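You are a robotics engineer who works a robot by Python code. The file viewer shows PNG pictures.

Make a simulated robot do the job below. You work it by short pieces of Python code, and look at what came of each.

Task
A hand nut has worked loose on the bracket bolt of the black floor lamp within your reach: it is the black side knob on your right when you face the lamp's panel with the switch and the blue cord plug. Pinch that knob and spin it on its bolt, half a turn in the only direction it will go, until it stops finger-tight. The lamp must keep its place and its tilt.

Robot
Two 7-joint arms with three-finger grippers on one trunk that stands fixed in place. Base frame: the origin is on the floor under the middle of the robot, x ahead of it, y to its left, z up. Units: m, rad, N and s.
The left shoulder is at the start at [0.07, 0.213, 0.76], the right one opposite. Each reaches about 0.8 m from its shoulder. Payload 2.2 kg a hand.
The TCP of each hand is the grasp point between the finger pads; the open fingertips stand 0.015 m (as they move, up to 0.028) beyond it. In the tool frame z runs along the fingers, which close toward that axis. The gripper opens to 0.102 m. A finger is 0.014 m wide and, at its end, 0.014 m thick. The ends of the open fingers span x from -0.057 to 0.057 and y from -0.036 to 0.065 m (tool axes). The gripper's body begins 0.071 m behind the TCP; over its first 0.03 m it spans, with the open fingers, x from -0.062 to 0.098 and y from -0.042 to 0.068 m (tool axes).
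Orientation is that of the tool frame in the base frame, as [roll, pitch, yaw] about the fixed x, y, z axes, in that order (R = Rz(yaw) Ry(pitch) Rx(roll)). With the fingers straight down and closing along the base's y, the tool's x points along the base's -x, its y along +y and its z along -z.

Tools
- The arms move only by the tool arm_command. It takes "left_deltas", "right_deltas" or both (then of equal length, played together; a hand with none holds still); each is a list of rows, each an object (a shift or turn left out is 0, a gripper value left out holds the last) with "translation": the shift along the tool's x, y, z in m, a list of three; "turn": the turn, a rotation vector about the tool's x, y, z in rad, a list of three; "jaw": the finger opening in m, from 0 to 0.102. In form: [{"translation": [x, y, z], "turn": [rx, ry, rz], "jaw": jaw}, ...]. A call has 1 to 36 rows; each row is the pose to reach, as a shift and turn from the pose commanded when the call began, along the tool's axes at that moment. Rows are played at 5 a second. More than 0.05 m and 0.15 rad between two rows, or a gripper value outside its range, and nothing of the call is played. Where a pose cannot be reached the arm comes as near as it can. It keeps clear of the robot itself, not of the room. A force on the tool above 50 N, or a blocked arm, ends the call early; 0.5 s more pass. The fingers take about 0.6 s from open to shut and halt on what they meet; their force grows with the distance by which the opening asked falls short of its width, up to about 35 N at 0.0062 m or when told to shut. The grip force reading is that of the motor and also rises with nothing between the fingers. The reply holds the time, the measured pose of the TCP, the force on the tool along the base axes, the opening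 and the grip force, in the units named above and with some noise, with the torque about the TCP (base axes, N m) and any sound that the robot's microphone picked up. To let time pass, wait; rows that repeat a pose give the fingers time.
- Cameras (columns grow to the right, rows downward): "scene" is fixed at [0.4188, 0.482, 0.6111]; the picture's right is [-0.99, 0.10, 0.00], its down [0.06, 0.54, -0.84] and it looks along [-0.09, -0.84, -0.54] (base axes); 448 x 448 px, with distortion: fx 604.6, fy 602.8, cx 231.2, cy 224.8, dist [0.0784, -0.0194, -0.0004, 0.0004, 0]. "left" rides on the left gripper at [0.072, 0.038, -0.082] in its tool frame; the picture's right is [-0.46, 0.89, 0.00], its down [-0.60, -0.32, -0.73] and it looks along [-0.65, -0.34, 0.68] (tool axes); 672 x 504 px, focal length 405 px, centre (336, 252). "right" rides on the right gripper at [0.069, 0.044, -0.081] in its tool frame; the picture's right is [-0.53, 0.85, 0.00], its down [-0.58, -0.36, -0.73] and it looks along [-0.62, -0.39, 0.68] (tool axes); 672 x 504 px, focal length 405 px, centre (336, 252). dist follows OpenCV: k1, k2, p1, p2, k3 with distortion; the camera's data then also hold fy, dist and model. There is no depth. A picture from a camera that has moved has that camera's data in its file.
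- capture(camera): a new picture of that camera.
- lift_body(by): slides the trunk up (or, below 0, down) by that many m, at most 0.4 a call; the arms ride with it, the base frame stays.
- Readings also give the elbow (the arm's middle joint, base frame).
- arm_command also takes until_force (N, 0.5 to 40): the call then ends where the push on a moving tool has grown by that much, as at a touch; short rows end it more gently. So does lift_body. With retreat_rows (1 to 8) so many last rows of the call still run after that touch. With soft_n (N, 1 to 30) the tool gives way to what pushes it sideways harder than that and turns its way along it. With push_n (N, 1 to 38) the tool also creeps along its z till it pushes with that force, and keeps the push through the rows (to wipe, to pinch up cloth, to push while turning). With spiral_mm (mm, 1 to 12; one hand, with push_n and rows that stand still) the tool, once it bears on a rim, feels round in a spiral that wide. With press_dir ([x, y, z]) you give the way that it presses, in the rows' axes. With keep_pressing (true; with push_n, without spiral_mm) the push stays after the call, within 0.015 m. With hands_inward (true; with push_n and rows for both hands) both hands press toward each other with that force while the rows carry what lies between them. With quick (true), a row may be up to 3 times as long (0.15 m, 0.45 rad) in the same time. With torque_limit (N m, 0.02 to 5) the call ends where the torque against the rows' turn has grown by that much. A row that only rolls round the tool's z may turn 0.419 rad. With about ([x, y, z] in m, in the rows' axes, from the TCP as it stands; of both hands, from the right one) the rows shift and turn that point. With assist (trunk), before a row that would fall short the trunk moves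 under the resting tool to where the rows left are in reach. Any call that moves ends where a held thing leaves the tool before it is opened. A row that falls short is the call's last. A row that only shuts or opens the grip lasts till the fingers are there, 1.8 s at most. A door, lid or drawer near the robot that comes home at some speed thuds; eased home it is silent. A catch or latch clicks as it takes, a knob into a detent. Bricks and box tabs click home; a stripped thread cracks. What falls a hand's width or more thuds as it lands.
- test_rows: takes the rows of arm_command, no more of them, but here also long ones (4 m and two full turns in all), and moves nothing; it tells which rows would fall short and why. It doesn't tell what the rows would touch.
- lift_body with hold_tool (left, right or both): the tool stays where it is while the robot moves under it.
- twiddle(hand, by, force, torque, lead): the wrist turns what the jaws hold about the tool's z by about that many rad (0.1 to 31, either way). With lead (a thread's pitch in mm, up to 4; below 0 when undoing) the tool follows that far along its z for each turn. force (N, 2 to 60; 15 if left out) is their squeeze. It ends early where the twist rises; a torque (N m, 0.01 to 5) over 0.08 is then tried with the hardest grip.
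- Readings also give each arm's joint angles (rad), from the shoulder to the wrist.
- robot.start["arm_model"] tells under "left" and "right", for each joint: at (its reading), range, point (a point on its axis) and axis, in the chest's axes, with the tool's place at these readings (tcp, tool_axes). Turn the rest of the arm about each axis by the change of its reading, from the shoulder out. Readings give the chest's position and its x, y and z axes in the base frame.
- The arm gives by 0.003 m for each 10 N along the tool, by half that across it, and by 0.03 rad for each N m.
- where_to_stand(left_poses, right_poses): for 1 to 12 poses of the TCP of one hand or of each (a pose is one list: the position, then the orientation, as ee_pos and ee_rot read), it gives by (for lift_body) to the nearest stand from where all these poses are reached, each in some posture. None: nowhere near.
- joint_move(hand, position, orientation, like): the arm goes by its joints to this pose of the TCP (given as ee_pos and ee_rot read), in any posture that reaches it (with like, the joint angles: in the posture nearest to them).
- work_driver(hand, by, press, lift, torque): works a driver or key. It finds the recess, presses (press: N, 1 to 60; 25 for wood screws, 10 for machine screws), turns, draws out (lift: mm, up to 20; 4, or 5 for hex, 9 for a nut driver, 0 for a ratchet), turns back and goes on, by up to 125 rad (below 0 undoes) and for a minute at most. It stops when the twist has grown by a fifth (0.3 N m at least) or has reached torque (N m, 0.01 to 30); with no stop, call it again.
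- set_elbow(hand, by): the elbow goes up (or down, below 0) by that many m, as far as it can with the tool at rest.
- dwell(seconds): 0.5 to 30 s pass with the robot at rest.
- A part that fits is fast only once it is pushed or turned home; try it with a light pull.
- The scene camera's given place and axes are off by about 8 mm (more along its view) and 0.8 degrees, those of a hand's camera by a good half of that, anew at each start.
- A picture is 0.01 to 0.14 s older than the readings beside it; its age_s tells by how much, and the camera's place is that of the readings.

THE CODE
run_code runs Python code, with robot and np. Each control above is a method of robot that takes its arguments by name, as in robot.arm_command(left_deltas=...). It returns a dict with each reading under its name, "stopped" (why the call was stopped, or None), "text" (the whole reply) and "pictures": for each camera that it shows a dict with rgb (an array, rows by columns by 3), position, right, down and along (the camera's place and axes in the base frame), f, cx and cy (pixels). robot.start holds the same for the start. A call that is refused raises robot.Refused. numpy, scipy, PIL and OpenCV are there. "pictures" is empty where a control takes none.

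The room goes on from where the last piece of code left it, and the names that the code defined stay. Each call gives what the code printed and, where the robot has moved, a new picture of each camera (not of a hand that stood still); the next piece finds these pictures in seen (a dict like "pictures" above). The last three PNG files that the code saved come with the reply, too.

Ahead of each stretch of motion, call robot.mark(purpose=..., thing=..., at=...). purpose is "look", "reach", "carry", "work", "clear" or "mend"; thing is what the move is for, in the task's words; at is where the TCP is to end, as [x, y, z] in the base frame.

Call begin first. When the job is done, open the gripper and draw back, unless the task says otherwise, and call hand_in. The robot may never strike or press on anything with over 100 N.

Request:
begin()

```text
The code runs in /workdir/runs/start0.
t: 0.0
left_ee_pos: [0.3392, 0.0873, 0.3357]
left_ee_rot: [3.142, -0.001, -3.141]
left_force: [0.0, 0.1, 0.1]
left_ft_torque: [0.01, 0.0, -0.01]
left_width: 0.0998
left_grasp_force: 0.1
left_joint angles: [-0.002, -0.033, -0.417, 1.991, -0.035, -2.004, 0.403]
left_elbow: [0.0964, 0.1911, 0.4584]
right_ee_pos: [0.3608, -0.2019, 0.3253]
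right_ee_rot: [-3.141, 0.0, -3.141]
right_force: [0.4, -0.2, 0.2]
right_ft_torque: [0.01, -0.01, 0.06]
right_width: 0.0998
right_grasp_force: 0.0
right_joint angles: [0.241, 0.675, -0.679, 1.991, 0.679, -1.702, 0.787]
right_elbow: [0.149, -0.3874, 0.5254]
trunk travel left (down, up): [-0.297, 0.643]
chest position: [0.0002, -0.0001, 0.76]
chest axes: [[1.0, 0.0002, 0.0], [-0.0002, 1.0, 0.0], [0.0, 0.0, 1.0]]
at 0 s; pictures: scene, right, left
```

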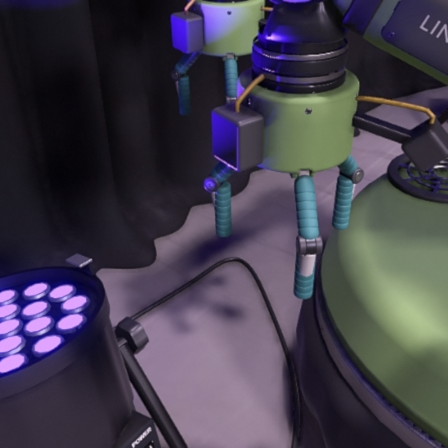

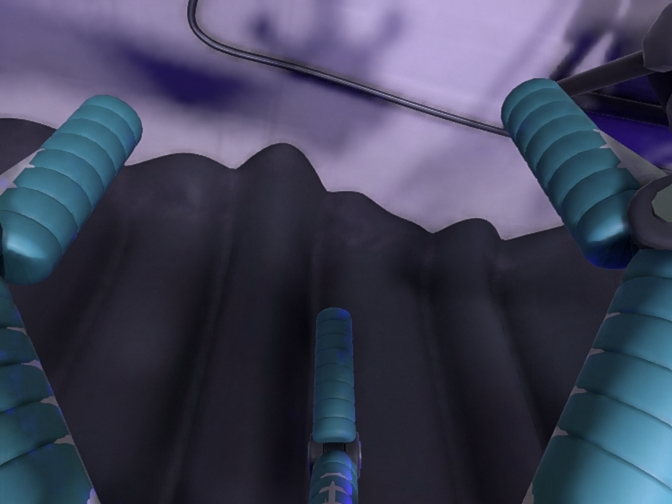

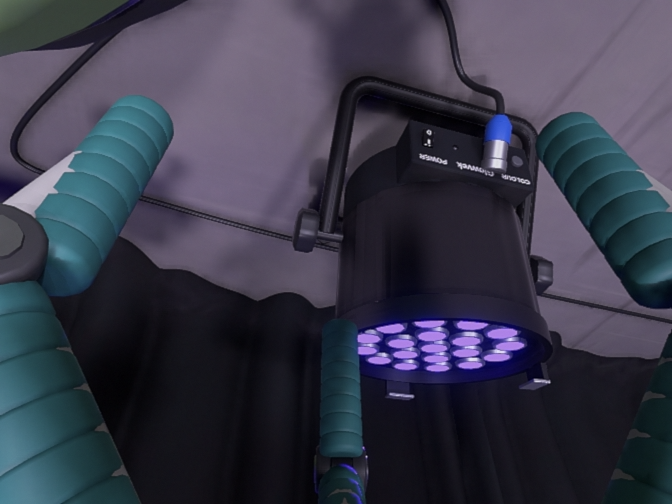

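```python
from PIL import Image
import pprint
s=robot.start
print(s.keys())
for k,p in s['pictures'].items():
    print(k,{a:b for a,b in p.items() if a!='rgb'})
    Image.fromarray(p['rgb']).save(f'{k}_0raw.png')
pprint.pprint(s['arm_model'])
for k in ['scene','left']:
    im=Image.fromarray(s['pictures'][k]['rgb']); im.resize((im.width*2,im.height*2),Image.LANCZOS).save(f'{k}_0.png')
```

```text
dict_keys(['stopped', 'text', 't', 'left_ee_pos', 'left_ee_rot', 'left_force', 'left_ft_torque', 'left_width', 'left_grasp_force', 'left_joint angles', 'left_elbow', 'right_ee_pos', 'right_ee_rot', 'right_force', 'right_ft_torque', 'right_width', 'right_grasp_force', 'right_joint angles', 'right_elbow', 'trunk travel left (down, up)', 'chest position', 'chest axes', 'pictures', 'arm_model'])
scene {'position': array([0.4188, 0.482 , 0.6111]), 'right': array([-0.9947,  0.103 ,  0.    ]), 'down': array([ 0.0555,  0.5362, -0.8423]), 'along': array([-0.0867, -0.8378, -0.539 ]), 'f': 604.6, 'cx': 231.2, 'cy': 224.8, 'fy': 602.8, 'dist': array([ 0.0784, -0.0194, -0.0004,  0.0004,  0.    ]), 'model': 'radial', 'age_s': 0.105}
right {'position': array([ 0.2904, -0.1593,  0.4084]), 'right': array([ 5.348e-01,  8.450e-01, -4.000e-04]), 'down': array([ 0.576 , -0.3642,  0.7318]), 'along': array([ 0.6182, -0.3915, -0.6815]), 'f': 405.4, 'cx': 336.0, 'cy': 252.0, 'age_s': 0.037}
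left {'position': array([0.2661, 0.1262, 0.4178]), 'right': array([ 0.4638,  0.8859, -0.    ]), 'down': array([ 0.6046, -0.3165,  0.7309]), 'along': array([ 0.6475, -0.339 , -0.6826]), 'f': 405.4, 'cx': 336.0, 'cy': 252.0, 'age_s': 0.022}
{'left': {'at': [-0.00209,
                 -0.03351,
                 -0.41748,
                 1.99125,
                 -0.03473,
                 -2.00277,
                 0.40317],
          'axis': [[0.0, -1.0, 0.0],
                   [1.0, 0.0, -0.002],
                   [0.002, 0.0336, 0.9994],
                   [-0.4054, -0.9136, 0.0315],
                   [-0.8354, 0.3562, -0.4187],
                   [-0.3922, -0.9199, -0.0001],
                   [0.0, -0.0001, 1.0]],
          'point': [[0.07, 0.1462, 0.0],
                    [0.07, 0.2133, 0.0],
                    [0.0698, 0.2102, -0.0904],
                    [0.0957, 0.1915, -0.3011],
                    [0.1807, 0.1541, -0.2899],
                    [0.3389, 0.0867, -0.2106],
                    [0.3389, 0.0867, -0.2656]],
          'range': [[-1.15192, 2.96706],
                    [-0.40143, 2.56563],
                    [-2.56563, 2.56563],
                    [0.03491, 2.51327],
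                    [-2.86234, 2.86234],
                    [-2.00713, 2.00713],
                    [-3.00197, 3.00197]],
          'slides': [False, False, False, False, False, False, False],
          'tcp': [0.3389, 0.0867, -0.4241],
          'tool_axes': [[-1.0, -0.0002, 0.0],
                        [-0.0002, 1.0, 0.0001],
                        [0.0, 0.0001, -1.0]]},
 'right': {'at': [0.2412,
                  0.67579,
                  -0.67963,
                  1.9909,
                  0.67823,
                  -1.70135,
                  0.78767],
           'axis': [[0.0, -1.0, 0.0],
                    [-0.971, 0.0, -0.2389],
                    [0.1864, -0.6256, -0.7576],
                    [0.494, -0.6068, 0.6226],
                    [0.6994, 0.7028, 0.13],
                    [0.7088, -0.7054, 0.0007],
                    [0.0004, -0.0006, -1.0]],
           'point': [[0.07, -0.1462, 0.0],
                     [0.07, -0.2133, 0.0],
                     [0.0869, -0.2699, -0.0685],
                     [0.1506, -0.3879, -0.2341],
                     [0.2278, -0.3359, -0.2447],
                     [0.3602, -0.2029, -0.2201],
                     [0.3602, -0.2029, -0.2751]],
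           'range': [[-1.15192, 2.96706],
                     [-0.40143, 2.56563],
                     [-2.56563, 2.56563],
                     [0.03491, 2.51327],
                     [-2.86234, 2.86234],
                     [-2.00713, 2.00713],
                     [-3.00197, 3.00197]],
           'slides': [False, False, False, False, False, False, False],
           'tcp': [0.3602, -0.203, -0.4336],
           'tool_axes': [[-1.0, -0.0001, -0.0004],
                         [-0.0001, 1.0, -0.0006],
                         [0.0004, -0.0006, -1.0]]}}
at 0 s; pictures: left_0raw.png, scene_0.png, left_0.png
```

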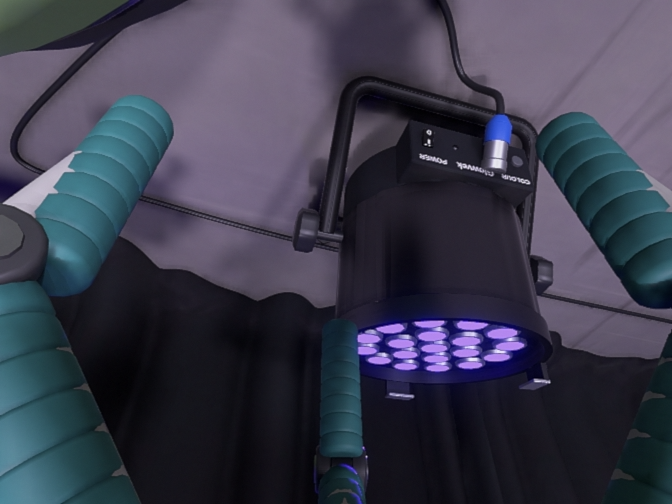

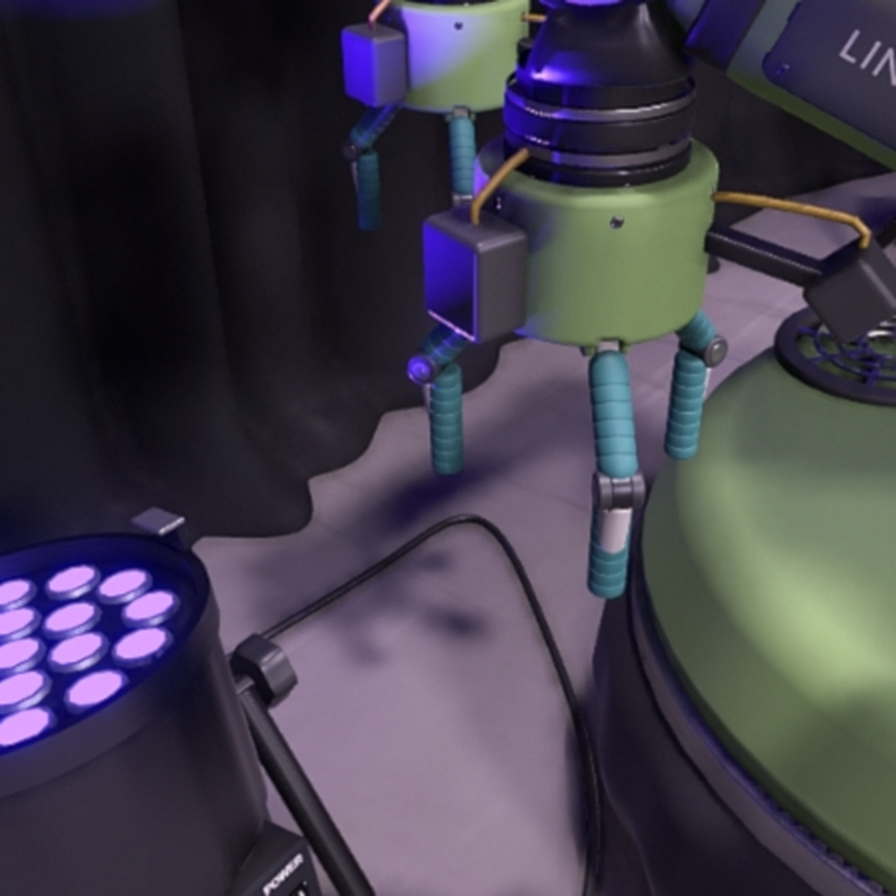

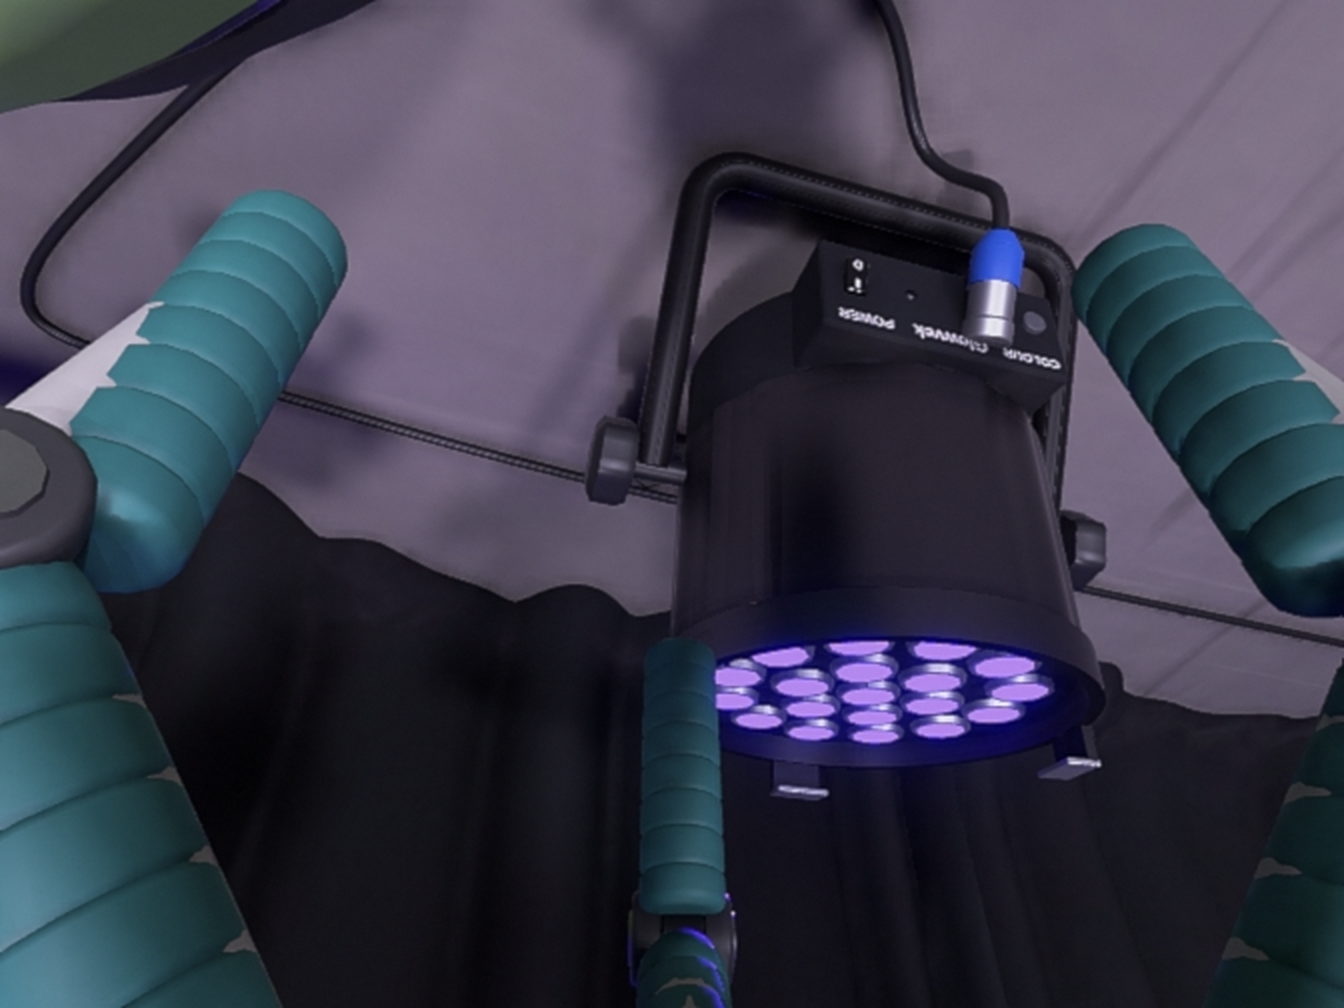

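```python
import cv2
def crop(p,box,z,name,gamma=0.6):
    im=Image.fromarray((255*(p['rgb']/255.)**gamma).astype(np.uint8)).crop(box)
    im.resize((im.width*z,im.height*z),Image.BICUBIC).save(name)
def ray(p,u,v):
    if 'dist' in p:
        K=np.array([[p['f'],0,p['cx']],[0,p['fy'],p['cy']],[0,0,1]])
        x,y=cv2.undistortPoints(np.array([[[u,v]]],float),K,np.array(p['dist']))[0,0]
    else: x,y=(u-p['cx'])/p['f'],(v-p['cy'])/p['f']
    d=x*np.array(p['right'])+y*np.array(p['down'])+np.array(p['along'])
    return np.array(p['position']),d/np.linalg.norm(d)
def proj(p,X):
    d=np.array(X)-p['position']; x=d@p['right']/(d@p['along']); y=d@p['down']/(d@p['along'])
    if 'dist' in p:
        k=p['dist']; r2=x*x+y*y; s=1+k[0]*r2+k[1]*r2*r2
        x,y=x*s+2*k[2]*x*y+k[3]*(r2+2*x*x),y*s+k[2]*(r2+2*y*y)+2*k[3]*x*y
    return np.array([p['cx']+p['f']*x,p['cy']+p.get('fy',p['f'])*y])
def tri(*rays):
    A=np.zeros((3,3));b=np.zeros(3)
    for o,d in rays:
        M=np.eye(3)-np.outer(d,d);A+=M;b+=M@o
    X=np.linalg.solve(A,b)
    return X,[np.linalg.norm(np.cross(X-o,d)) for o,d in rays]
def onz(r,z):
    o,d=r; return o+d*(z-o[2])/d[2]
P0=s['pictures']
crop(P0['scene'],(0,240,220,448),5,'a.png')
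crop(P0['left'],(270,60,590,410),3,'b.png')
crop(P0['right'],(470,0,672,200),5,'c.png')
print(tri(ray(P0['scene'],132,335),ray(P0['left'],306,230)))
```

```text
(array([ 0.47496489, -0.01324367,  0.15802281]), [np.float64(0.00012209728239198249), np.float64(0.00012209728239190144)])
at 0 s; pictures: a.png, b.png, c.png
```

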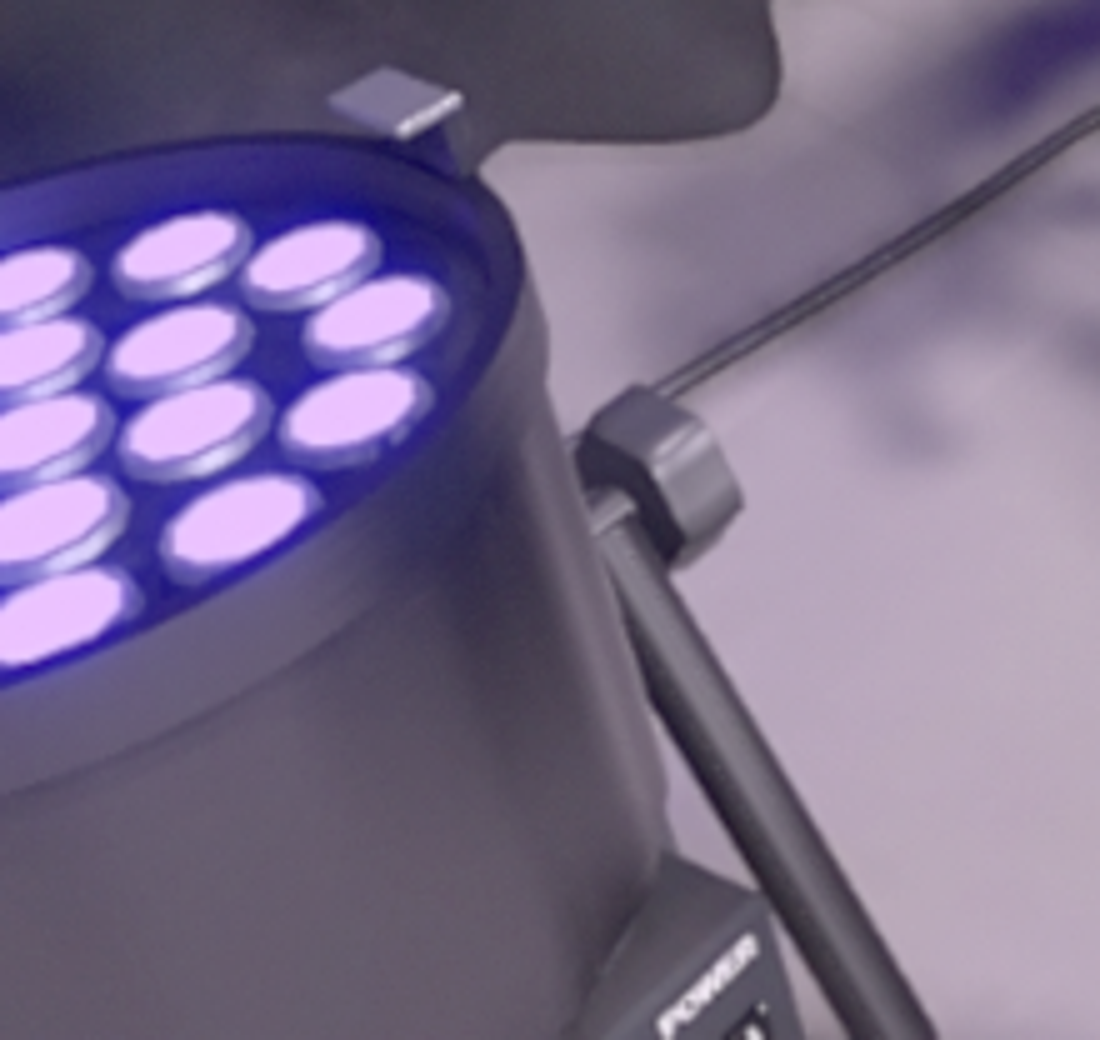

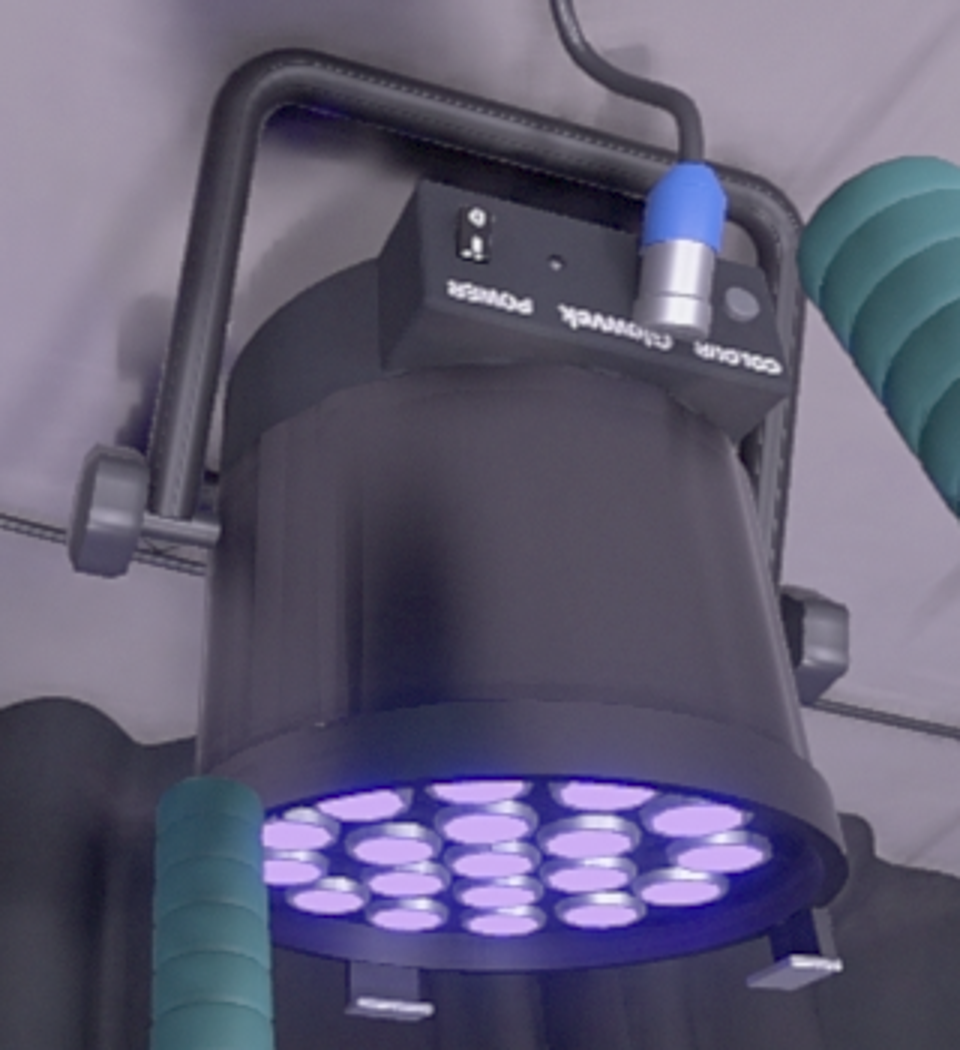

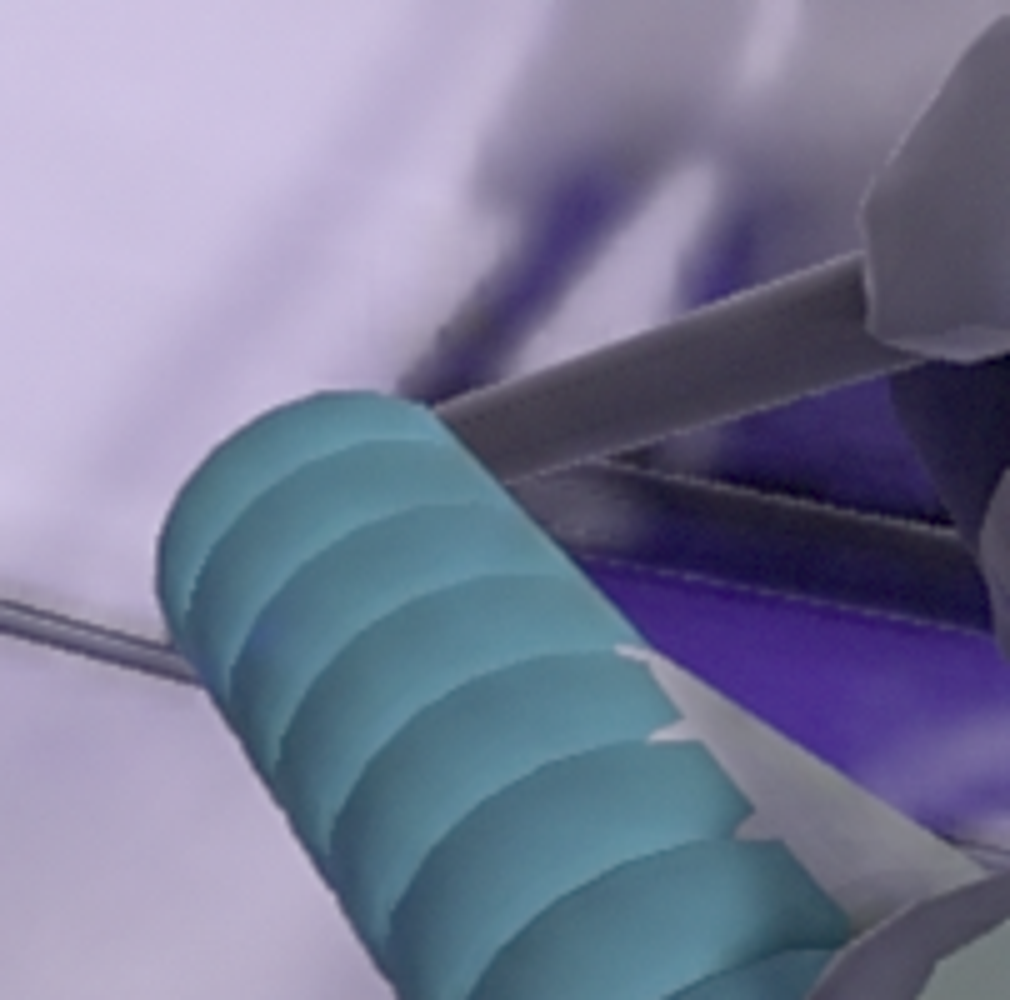

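```python
np.set_printoptions(precision=4,suppress=True)
K0=np.array([0.475,-0.0132,0.158])
L=P0['left'];S=P0['scene'];Rr=P0['right']
print('right proj',proj(Rr,K0))
for uv in [(541,275),(543,274)]:
    K2=onz(ray(L,*uv),0.158); d=K2-K0; print(K2,np.linalg.norm(d),np.degrees(np.arctan2(d[1],d[0])))
# bracket foot bar
a=onz(ray(L,270+320/3,60+80/3),0.008); b=onz(ray(L,270+660/3,60+168/3),0.008); print(a,b,np.degrees(np.arctan2(*(b-a)[1::-1])))
crop(L,(285,195,355,265),12,'a.png')
crop(S,(105,305,165,365),14,'b.png')
crop(L,(510,240,570,305),12,'c.png')
```

```text
right proj [731.9754  20.1946]
[0.6374 0.1631 0.158 ] 0.2396973274938159 47.344416726363235
[0.6367 0.1651 0.158 ] 0.24067197387351155 47.78944463125094
[0.4531 0.0756 0.008 ] [0.5403 0.172  0.008 ] 47.849745507926734
at 0 s; pictures: a.png, b.png, c.png
```

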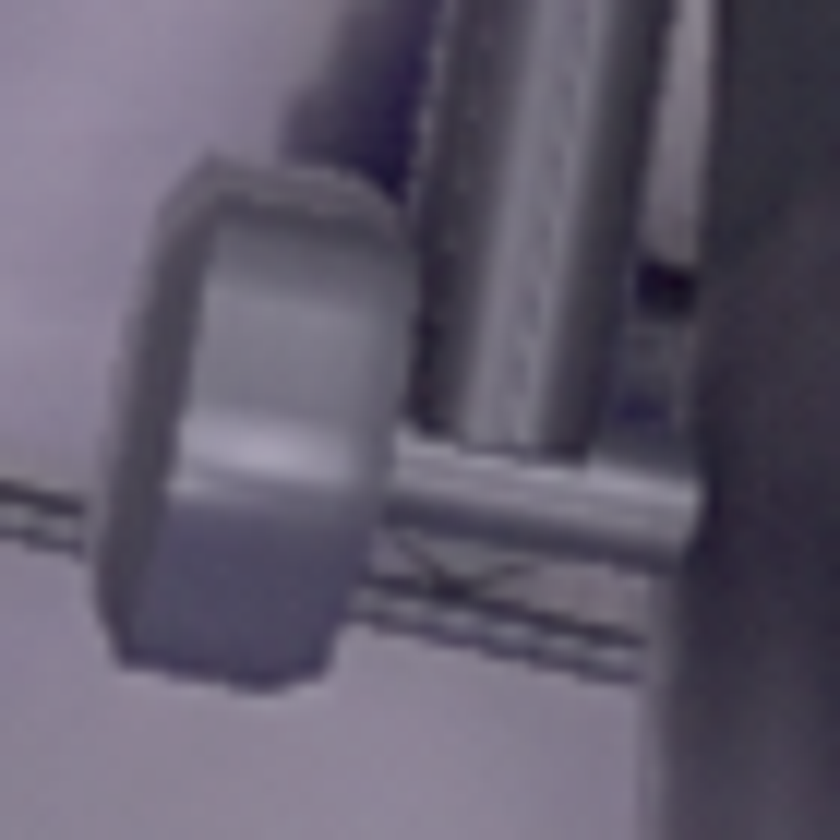

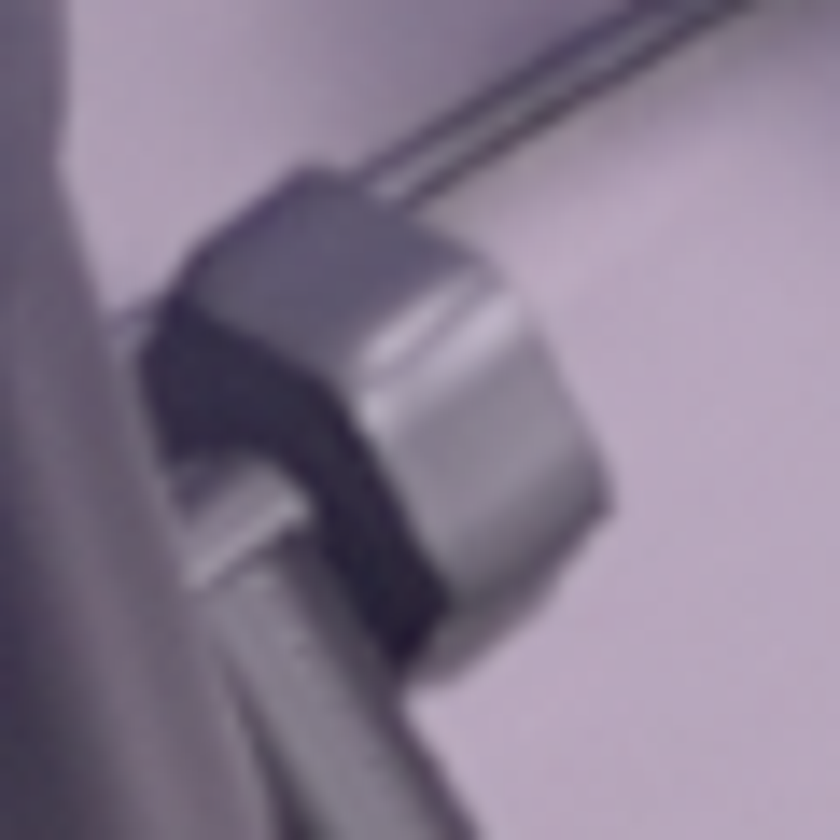

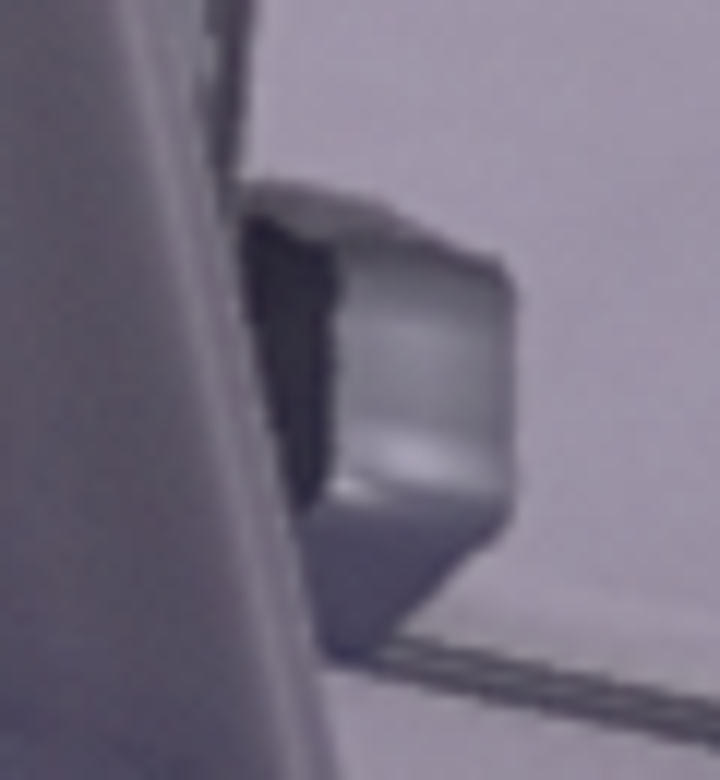

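```python
from scipy.spatial.transform import Rotation as Rot
ax=np.array([np.cos(np.radians(47.6)),np.sin(np.radians(47.6)),0]); nn=np.array([-ax[1],ax[0],0])
for uv in [(20,118),(130,166),(190,153),(235,168),(283,143),(328,191),(360,193),(432,232),(480,218),(502,239),(560,227)]:
    X=onz(ray(Rr,*uv),0); print('hem',X,'along %.3f side %.3f'%((X-K0)@ax,(X-K0)@nn))
for uv in [(192,20),(215,45),(300,68),(500,131)]:
    X=onz(ray(Rr,*uv),0.003); print('cord',X,'along %.3f side %.3f'%((X-K0)@ax,(X-K0)@nn))
def pose(r,h): return np.array(r[h+'_ee_pos']),Rot.from_euler('xyz',r[h+'_ee_rot']).as_matrix()
def tips(w,z=0.015):
    r=w/2+0.007
    return np.array([[r*np.cos(t),r*np.sin(t),z] for t in np.radians([90,210,330])])
for h in ['left','right']:
    p,R=pose(s,h)
    for t in tips(0.0998):
        X=p+R@t; print(h,t,'scene',proj(S,X),'own',proj(P0[h],X))
print(tri(ray(S,132,335),ray(L,306,230),ray(Rr,690,20)))
def toolR(phi):
    # phi=0: tool x up
    x=np.array([0,0,1.]); y=np.cross(ax,x); R=np.c_[x,y,ax]
    return R@Rot.from_rotvec([0,0,phi]).as_matrix()
for ph in range(-180,180,45):
    R=toolR(np.radians(ph))
    r=robot.where_to_stand(right_poses=[list(K0)+list(Rot.from_matrix(R).as_euler('xyz'))])
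    print(ph,r['text'])
```

```text
hem [ 0.2952 -0.5707  0.    ] along -0.533 side -0.243
hem [ 0.3999 -0.5223  0.    ] along -0.427 side -0.288
hem [ 0.4257 -0.4475  0.    ] along -0.354 side -0.256
hem [ 0.4696 -0.4174  0.    ] along -0.302 side -0.269
hem [ 0.4734 -0.3472  0.    ] along -0.248 side -0.224
hem [ 0.5592 -0.3416  0.    ] along -0.186 side -0.284
hem [ 0.5838 -0.3088  0.    ] along -0.145 side -0.280
hem [ 0.6981 -0.258   0.    ] along -0.030 side -0.330
hem [ 0.7081 -0.1927  0.    ] along 0.025 side -0.293
hem [ 0.7646 -0.1789  0.    ] along 0.073 side -0.326
hem [ 0.7838 -0.1043  0.    ] along 0.141 side -0.289
cord [ 0.3267 -0.3374  0.003 ] along -0.339 side -0.109
cord [ 0.3536 -0.3352  0.003 ] along -0.320 side -0.127
cord [ 0.4141 -0.2798  0.003 ] along -0.238 side -0.135
cord [ 0.5888 -0.1327  0.003 ] along -0.011 side -0.165
left [0.     0.0569 0.015 ] scene [291.5048 304.7186] own [523.8918 129.375 ]
left [-0.0493 -0.0285  0.015 ] scene [215.4018 243.6621] own [329.0519 310.5122]
left [ 0.0493 -0.0285  0.015 ] scene [329.3726 236.9268] own [147.2959 115.4803]
right [0.     0.0569 0.015 ] scene [225.2103 149.8102] own [528.4679 110.8303]
right [-0.0493 -0.0285  0.015 ] scene [179.5597 122.0673] own [345.6907 307.3734]
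right [ 0.0493 -0.0285  0.015 ] scene [257.4973 118.9062] own [152.6671 125.1602]
(array([ 0.4775, -0.0227,  0.1459]), [np.float64(0.0029552977428465984), np.float64(0.007125140723397279), np.float64(0.006212680775018423)])
-180 by: -0.2
-135 by: -0.2
-90 by: -0.2
-45 by: -0.2
0 by: -0.2
45 by: -0.2
90 by: -0.2
135 by: -0.2
at 0 s; pictures: scene
```

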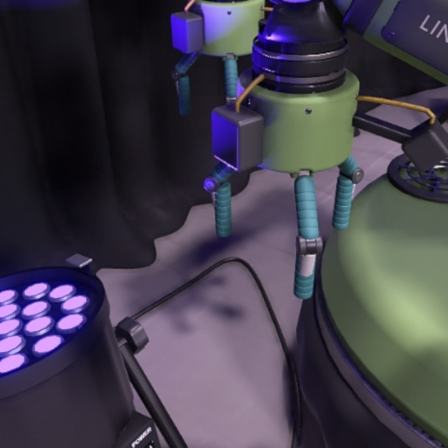

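```python
crop(S,(160,60,380,310),5,'a.png',0.7)
crop(Rr,(0,0,672,504),2,'b.png',0.7)
crop(L,(0,0,672,504),2,'c.png',0.7)
```

```text
at 0 s; pictures: a.png, b.png, c.png
```

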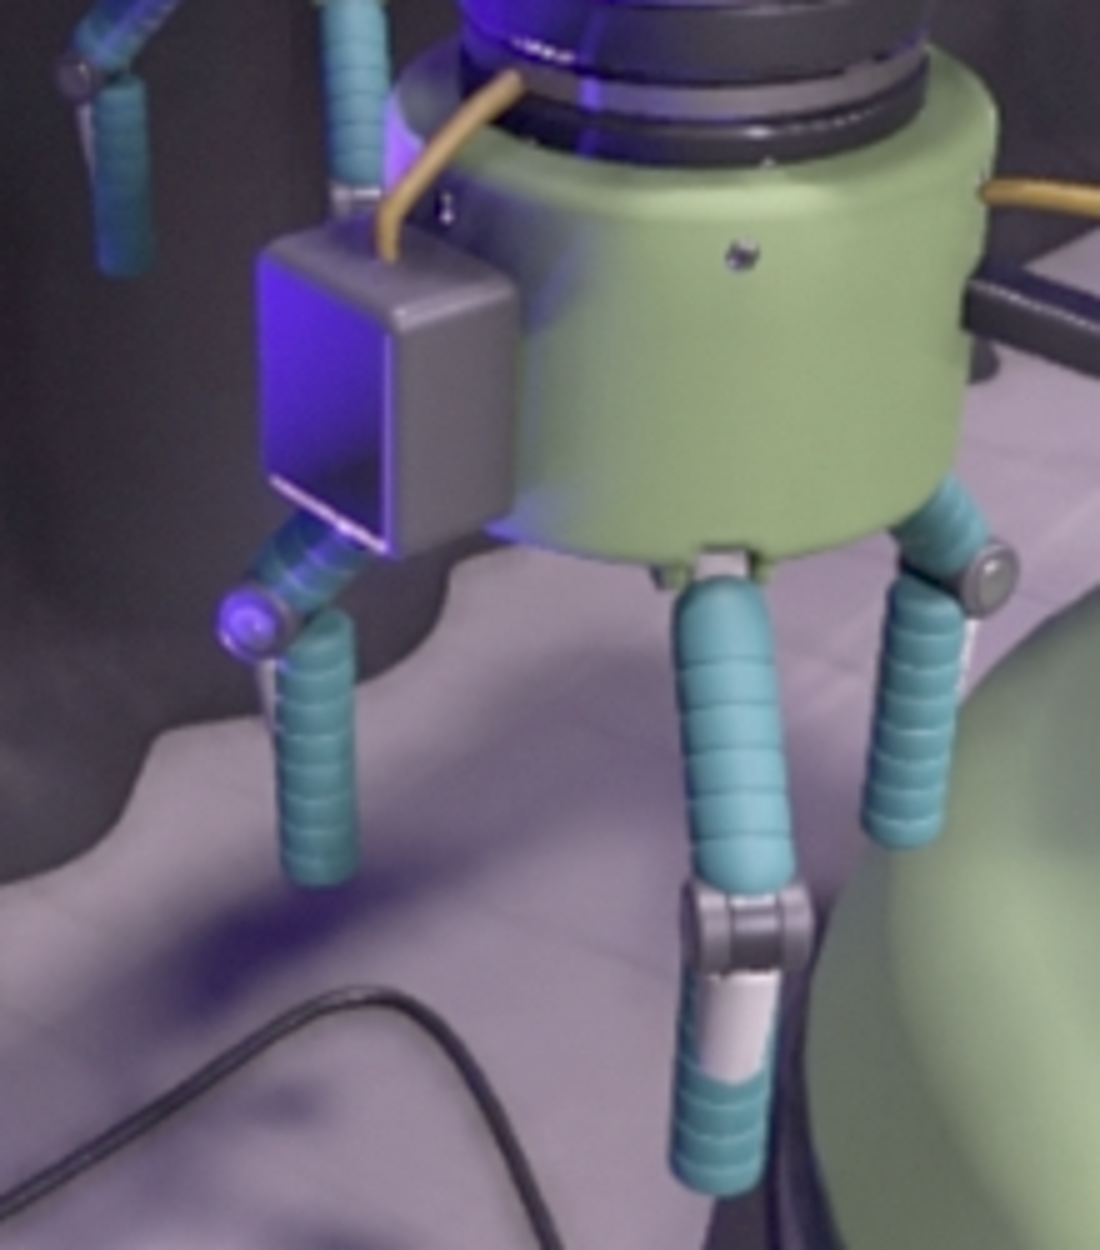

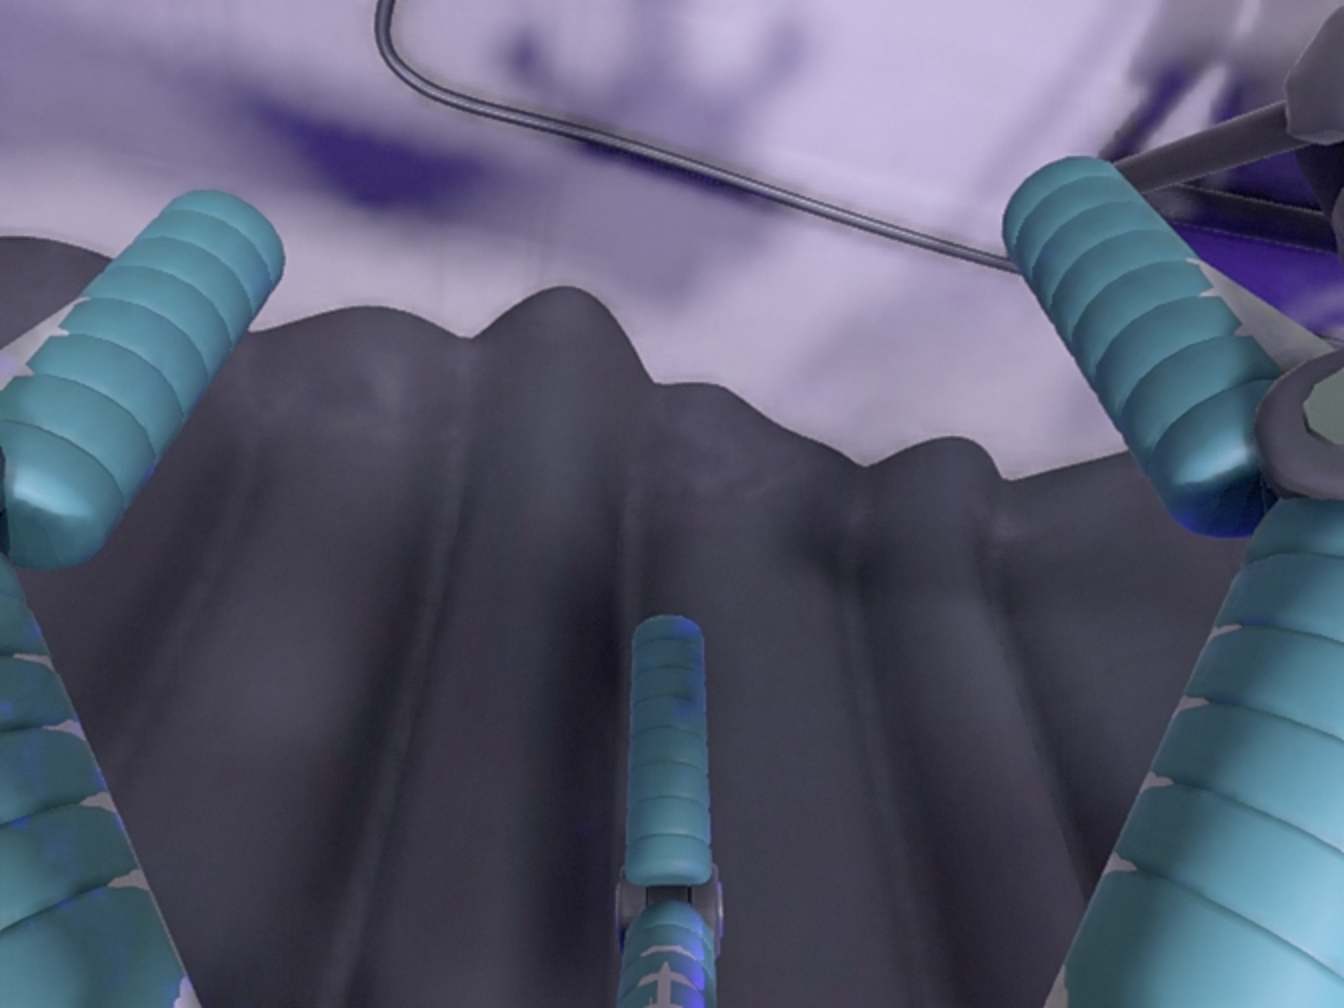

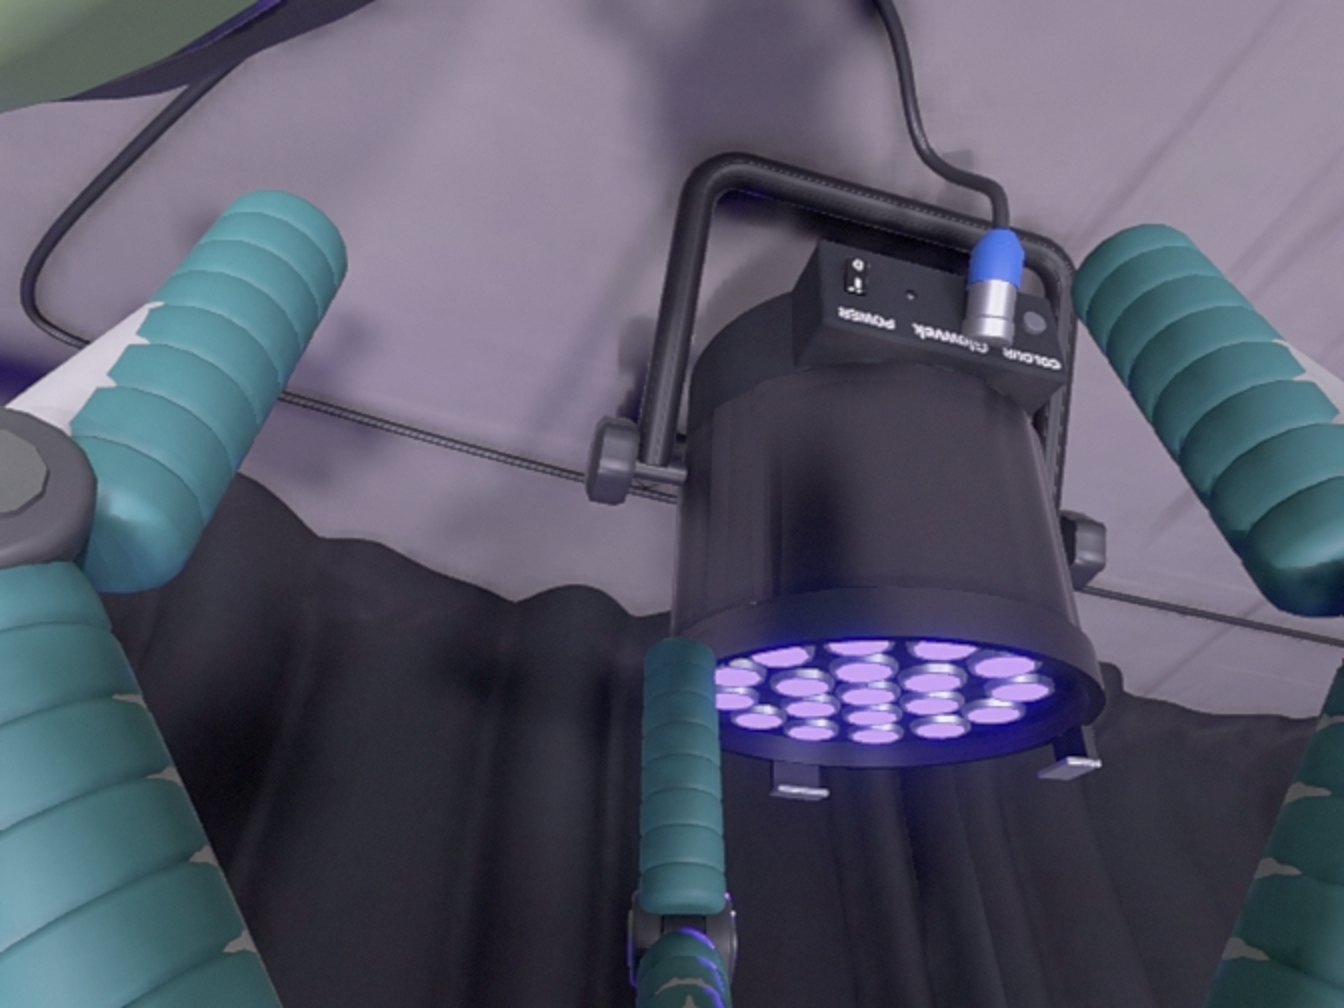

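```python
from scipy.optimize import least_squares
from scipy.spatial import ConvexHull
from scipy import ndimage as ndi
def projN(p,X):
    d=np.asarray(X)-p['position']; z=d@p['along']; x=d@p['right']/z; y=d@p['down']/z
    if 'dist' in p:
        k=p['dist']; r2=x*x+y*y; s_=1+k[0]*r2+k[1]*r2*r2
        x,y=x*s_+2*k[2]*x*y+k[3]*(r2+2*x*x),y*s_+k[2]*(r2+2*y*y)+2*k[3]*x*y
    return np.c_[p['cx']+p['f']*x,p['cy']+p.get('fy',p['f'])*y]
def corr(p,c):
    # c: shift in camera axes (m), rotvec in camera axes
    M=np.c_[p['right'],p['down'],p['along']].astype(float)
    U,_,Vt=np.linalg.svd(M);M=U@Vt
    q=dict(p); q['position']=np.array(p['position'])+M@c[:3]
    M2=M@Rot.from_rotvec(c[3:]).as_matrix(); q['right'],q['down'],q['along']=M2.T
    return q
def sd(hp,pts):
    E=ConvexHull(hp).equations
    return (pts@E[:,:2].T+E[:,2]).max(1)
def finger(i,w,sh,dz=0):
    a,b,n,rt,zt,zb,dr,tilt=sh
    t=np.linspace(0,2*np.pi,40,endpoint=False)
    cx=np.sign(np.cos(t))*abs(np.cos(t))**(2/n); cy=np.sign(np.sin(t))*abs(np.sin(t))**(2/n)
    P=[]
    for q in np.linspace(0,np.pi/2,5):
        P.append(np.c_[(b-rt*(1-np.cos(q)))*cx,(a-rt*(1-np.cos(q)))*cy,np.full(40,zt-rt+rt*np.sin(q))])
    P.append(np.c_[b*cx,a*cy,np.full(40,zb)])
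    P=np.vstack(P); P[:,0]+=w/2+0.007+dr+tilt*(P[:,2]-zt); P[:,2]+=dz
    return P@Rot.from_rotvec([0,0,np.radians(90+120*i)]).as_matrix().T
def tealedges(p):
    f=ndi.gaussian_filter(p['rgb'].astype(float),(0.6,0.6,0))
    t=(f[...,1]-f[...,0])/(f[...,1]+f[...,0]+20)
    m=((t>0.07)&(f[...,2]>f[...,0]+5)).astype(np.uint8)
    big=cv2.resize(t.astype(np.float32),None,fx=4,fy=4,interpolation=cv2.INTER_LINEAR)
    mb=((big>0.07)&(cv2.resize(cv2.dilate(m,np.ones((3,3),np.uint8)),None,fx=4,fy=4,interpolation=cv2.INTER_NEAREST)>0)).astype(np.uint8)
    cs,_=cv2.findContours(mb,cv2.RETR_EXTERNAL,cv2.CHAIN_APPROX_NONE)
    return np.vstack([(c[::8,0]+0.5)/4 for c in cs if len(c)>100])
def inpoly(pts,poly):
    return pts[[cv2.pointPolygonTest(np.array(poly,np.float32),(float(a),float(b)),False)>0 for a,b in pts]]
eL,eR,eS=tealedges(L),tealedges(Rr),tealedges(S)
obsF=[] # cam key, picture, hand pose, width, finger index, pts
pL,pR=pose(s,'left'),pose(s,'right')
obsF+= [('left',L,pL,.0998,0,inpoly(eL,[(520,100),(620,100),(645,165),(590,200),(625,270),(600,270),(520,160)])),
        ('left',L,pL,.0998,1,inpoly(eL,[(310,310),(370,310),(370,432),(310,432)])),
        ('left',L,pL,.0998,2,inpoly(eL,[(100,85),(190,85),(190,160),(120,260),(90,240),(120,170),(75,145)])),
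        ('right',Rr,pR,.0998,0,inpoly(eR,[(490,70),(570,70),(600,122),(550,170),(580,235),(550,235),(490,140)])),
        ('right',Rr,pR,.0998,1,inpoly(eR,[(305,300),(365,300),(365,420),(305,420)])),
        ('right',Rr,pR,.0998,2,inpoly(eR,[(70,85),(150,85),(150,160),(80,250),(55,235),(90,170),(42,140)])),
        ('scene',S,pL,.0998,0,inpoly(eS,[(288,275),(320,275),(320,305),(288,305)])),
        ('scene',S,pL,.0998,1,inpoly(eS,[(210,207),(225,207),(225,190),(238,190),(238,242),(210,242)])),
        ('scene',S,pL,.0998,2,inpoly(eS,[(328,185),(345,185),(345,203),(356,203),(356,235),(328,235)])),
        ('scene',S,pR,.0998,1,inpoly(eS,[(174,97),(185,97),(185,82),(195,82),(195,120),(174,120)]))]
print([len(o[-1]) for o in obsF])
sh0=np.array([.007,.007,2.3,.003,.015,-.028,0,0]); shs=np.array([.0005,.0005,.5,.002,.0007,.002,.0007,.02])
cs=np.r_[[.003]*3,[.005]*3]; css=np.r_[[.005,.005,.01],[.009]*3]
def resF(C,sh):
    out=[]
    for k,p,(pp,R),w,i,pts in obsF:
        if len(pts)==0: continue
        out.append(sd(projN(corr(p,C[k]),finger(i,w,sh)@R.T+pp),pts)/np.sqrt(max(len(pts)/12,1))/0.5)
    return np.concatenate(out)
def f(x):
    C={'left':x[:6]*cs,'right':x[6:12]*cs,'scene':x[12:18]*css}
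    return np.r_[resF(C,sh0+x[18:]*shs),x]
r=least_squares(f,np.zeros(26),loss='soft_l1',diff_step=None,x_scale=1.0)
x=r.x;C={'left':x[:6]*cs,'right':x[6:12]*cs,'scene':x[12:18]*css};sh=sh0+x[18:]*shs
print(C,sh,r.cost)
def draw(p,hulls,ptsl,box,z,name,gamma=0.6):
    im=Image.fromarray((255*(p['rgb']/255.)**gamma).astype(np.uint8)).crop(box)
    im=np.array(im.resize((im.width*z,im.height*z),Image.BICUBIC))
    for hp in hulls:
        h=hp[ConvexHull(hp).vertices]; cv2.polylines(im,[((h-box[:2])*z).round().astype(np.int32)],True,(255,255,0),1,cv2.LINE_AA)
    for pts in ptsl:
        for q in pts: cv2.circle(im,tuple(int(v) for v in ((q-box[:2])*z).round()),2,(255,0,0),-1)
    Image.fromarray(im).save(name)
for k,p,box,z,nm in [('left',L,(0,0,672,504),2,'a.png'),('right',Rr,(0,0,672,504),2,'b.png'),('scene',S,(160,60,380,310),4,'c.png')]:
    oo=[o for o in obsF if o[0]==k]
    draw(p,[projN(corr(p,C[k]),finger(o[4],o[3],sh)@o[2][1].T+o[2][0]) for o in oo],[o[5] for o in oo],box,z,nm)
print(tri(ray(corr(S,C['scene']),132,335.3),ray(corr(L,C['left']),306.2,230.3)))
```

```text
[122, 124, 119, 117, 123, 114, 34, 42, 41, 29]
{'left': array([-0.0054, -0.0038,  0.0084, -0.0007,  0.0072,  0.0017]), 'right': array([ 0.0037, -0.001 ,  0.0077, -0.0026,  0.0067, -0.0001]), 'scene': array([-0.0084,  0.0059,  0.0053, -0.0037,  0.0001, -0.0019])} [ 0.0071  0.0068  1.9142  0.0031  0.0145 -0.028   0.0007 -0.0251] 104.31407269757267
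(array([ 0.4843, -0.0219,  0.1406]), [np.float64(0.00030759169324066514), np.float64(0.000307591693240671)])
at 0 s; pictures: a.png, b.png, c.png
```

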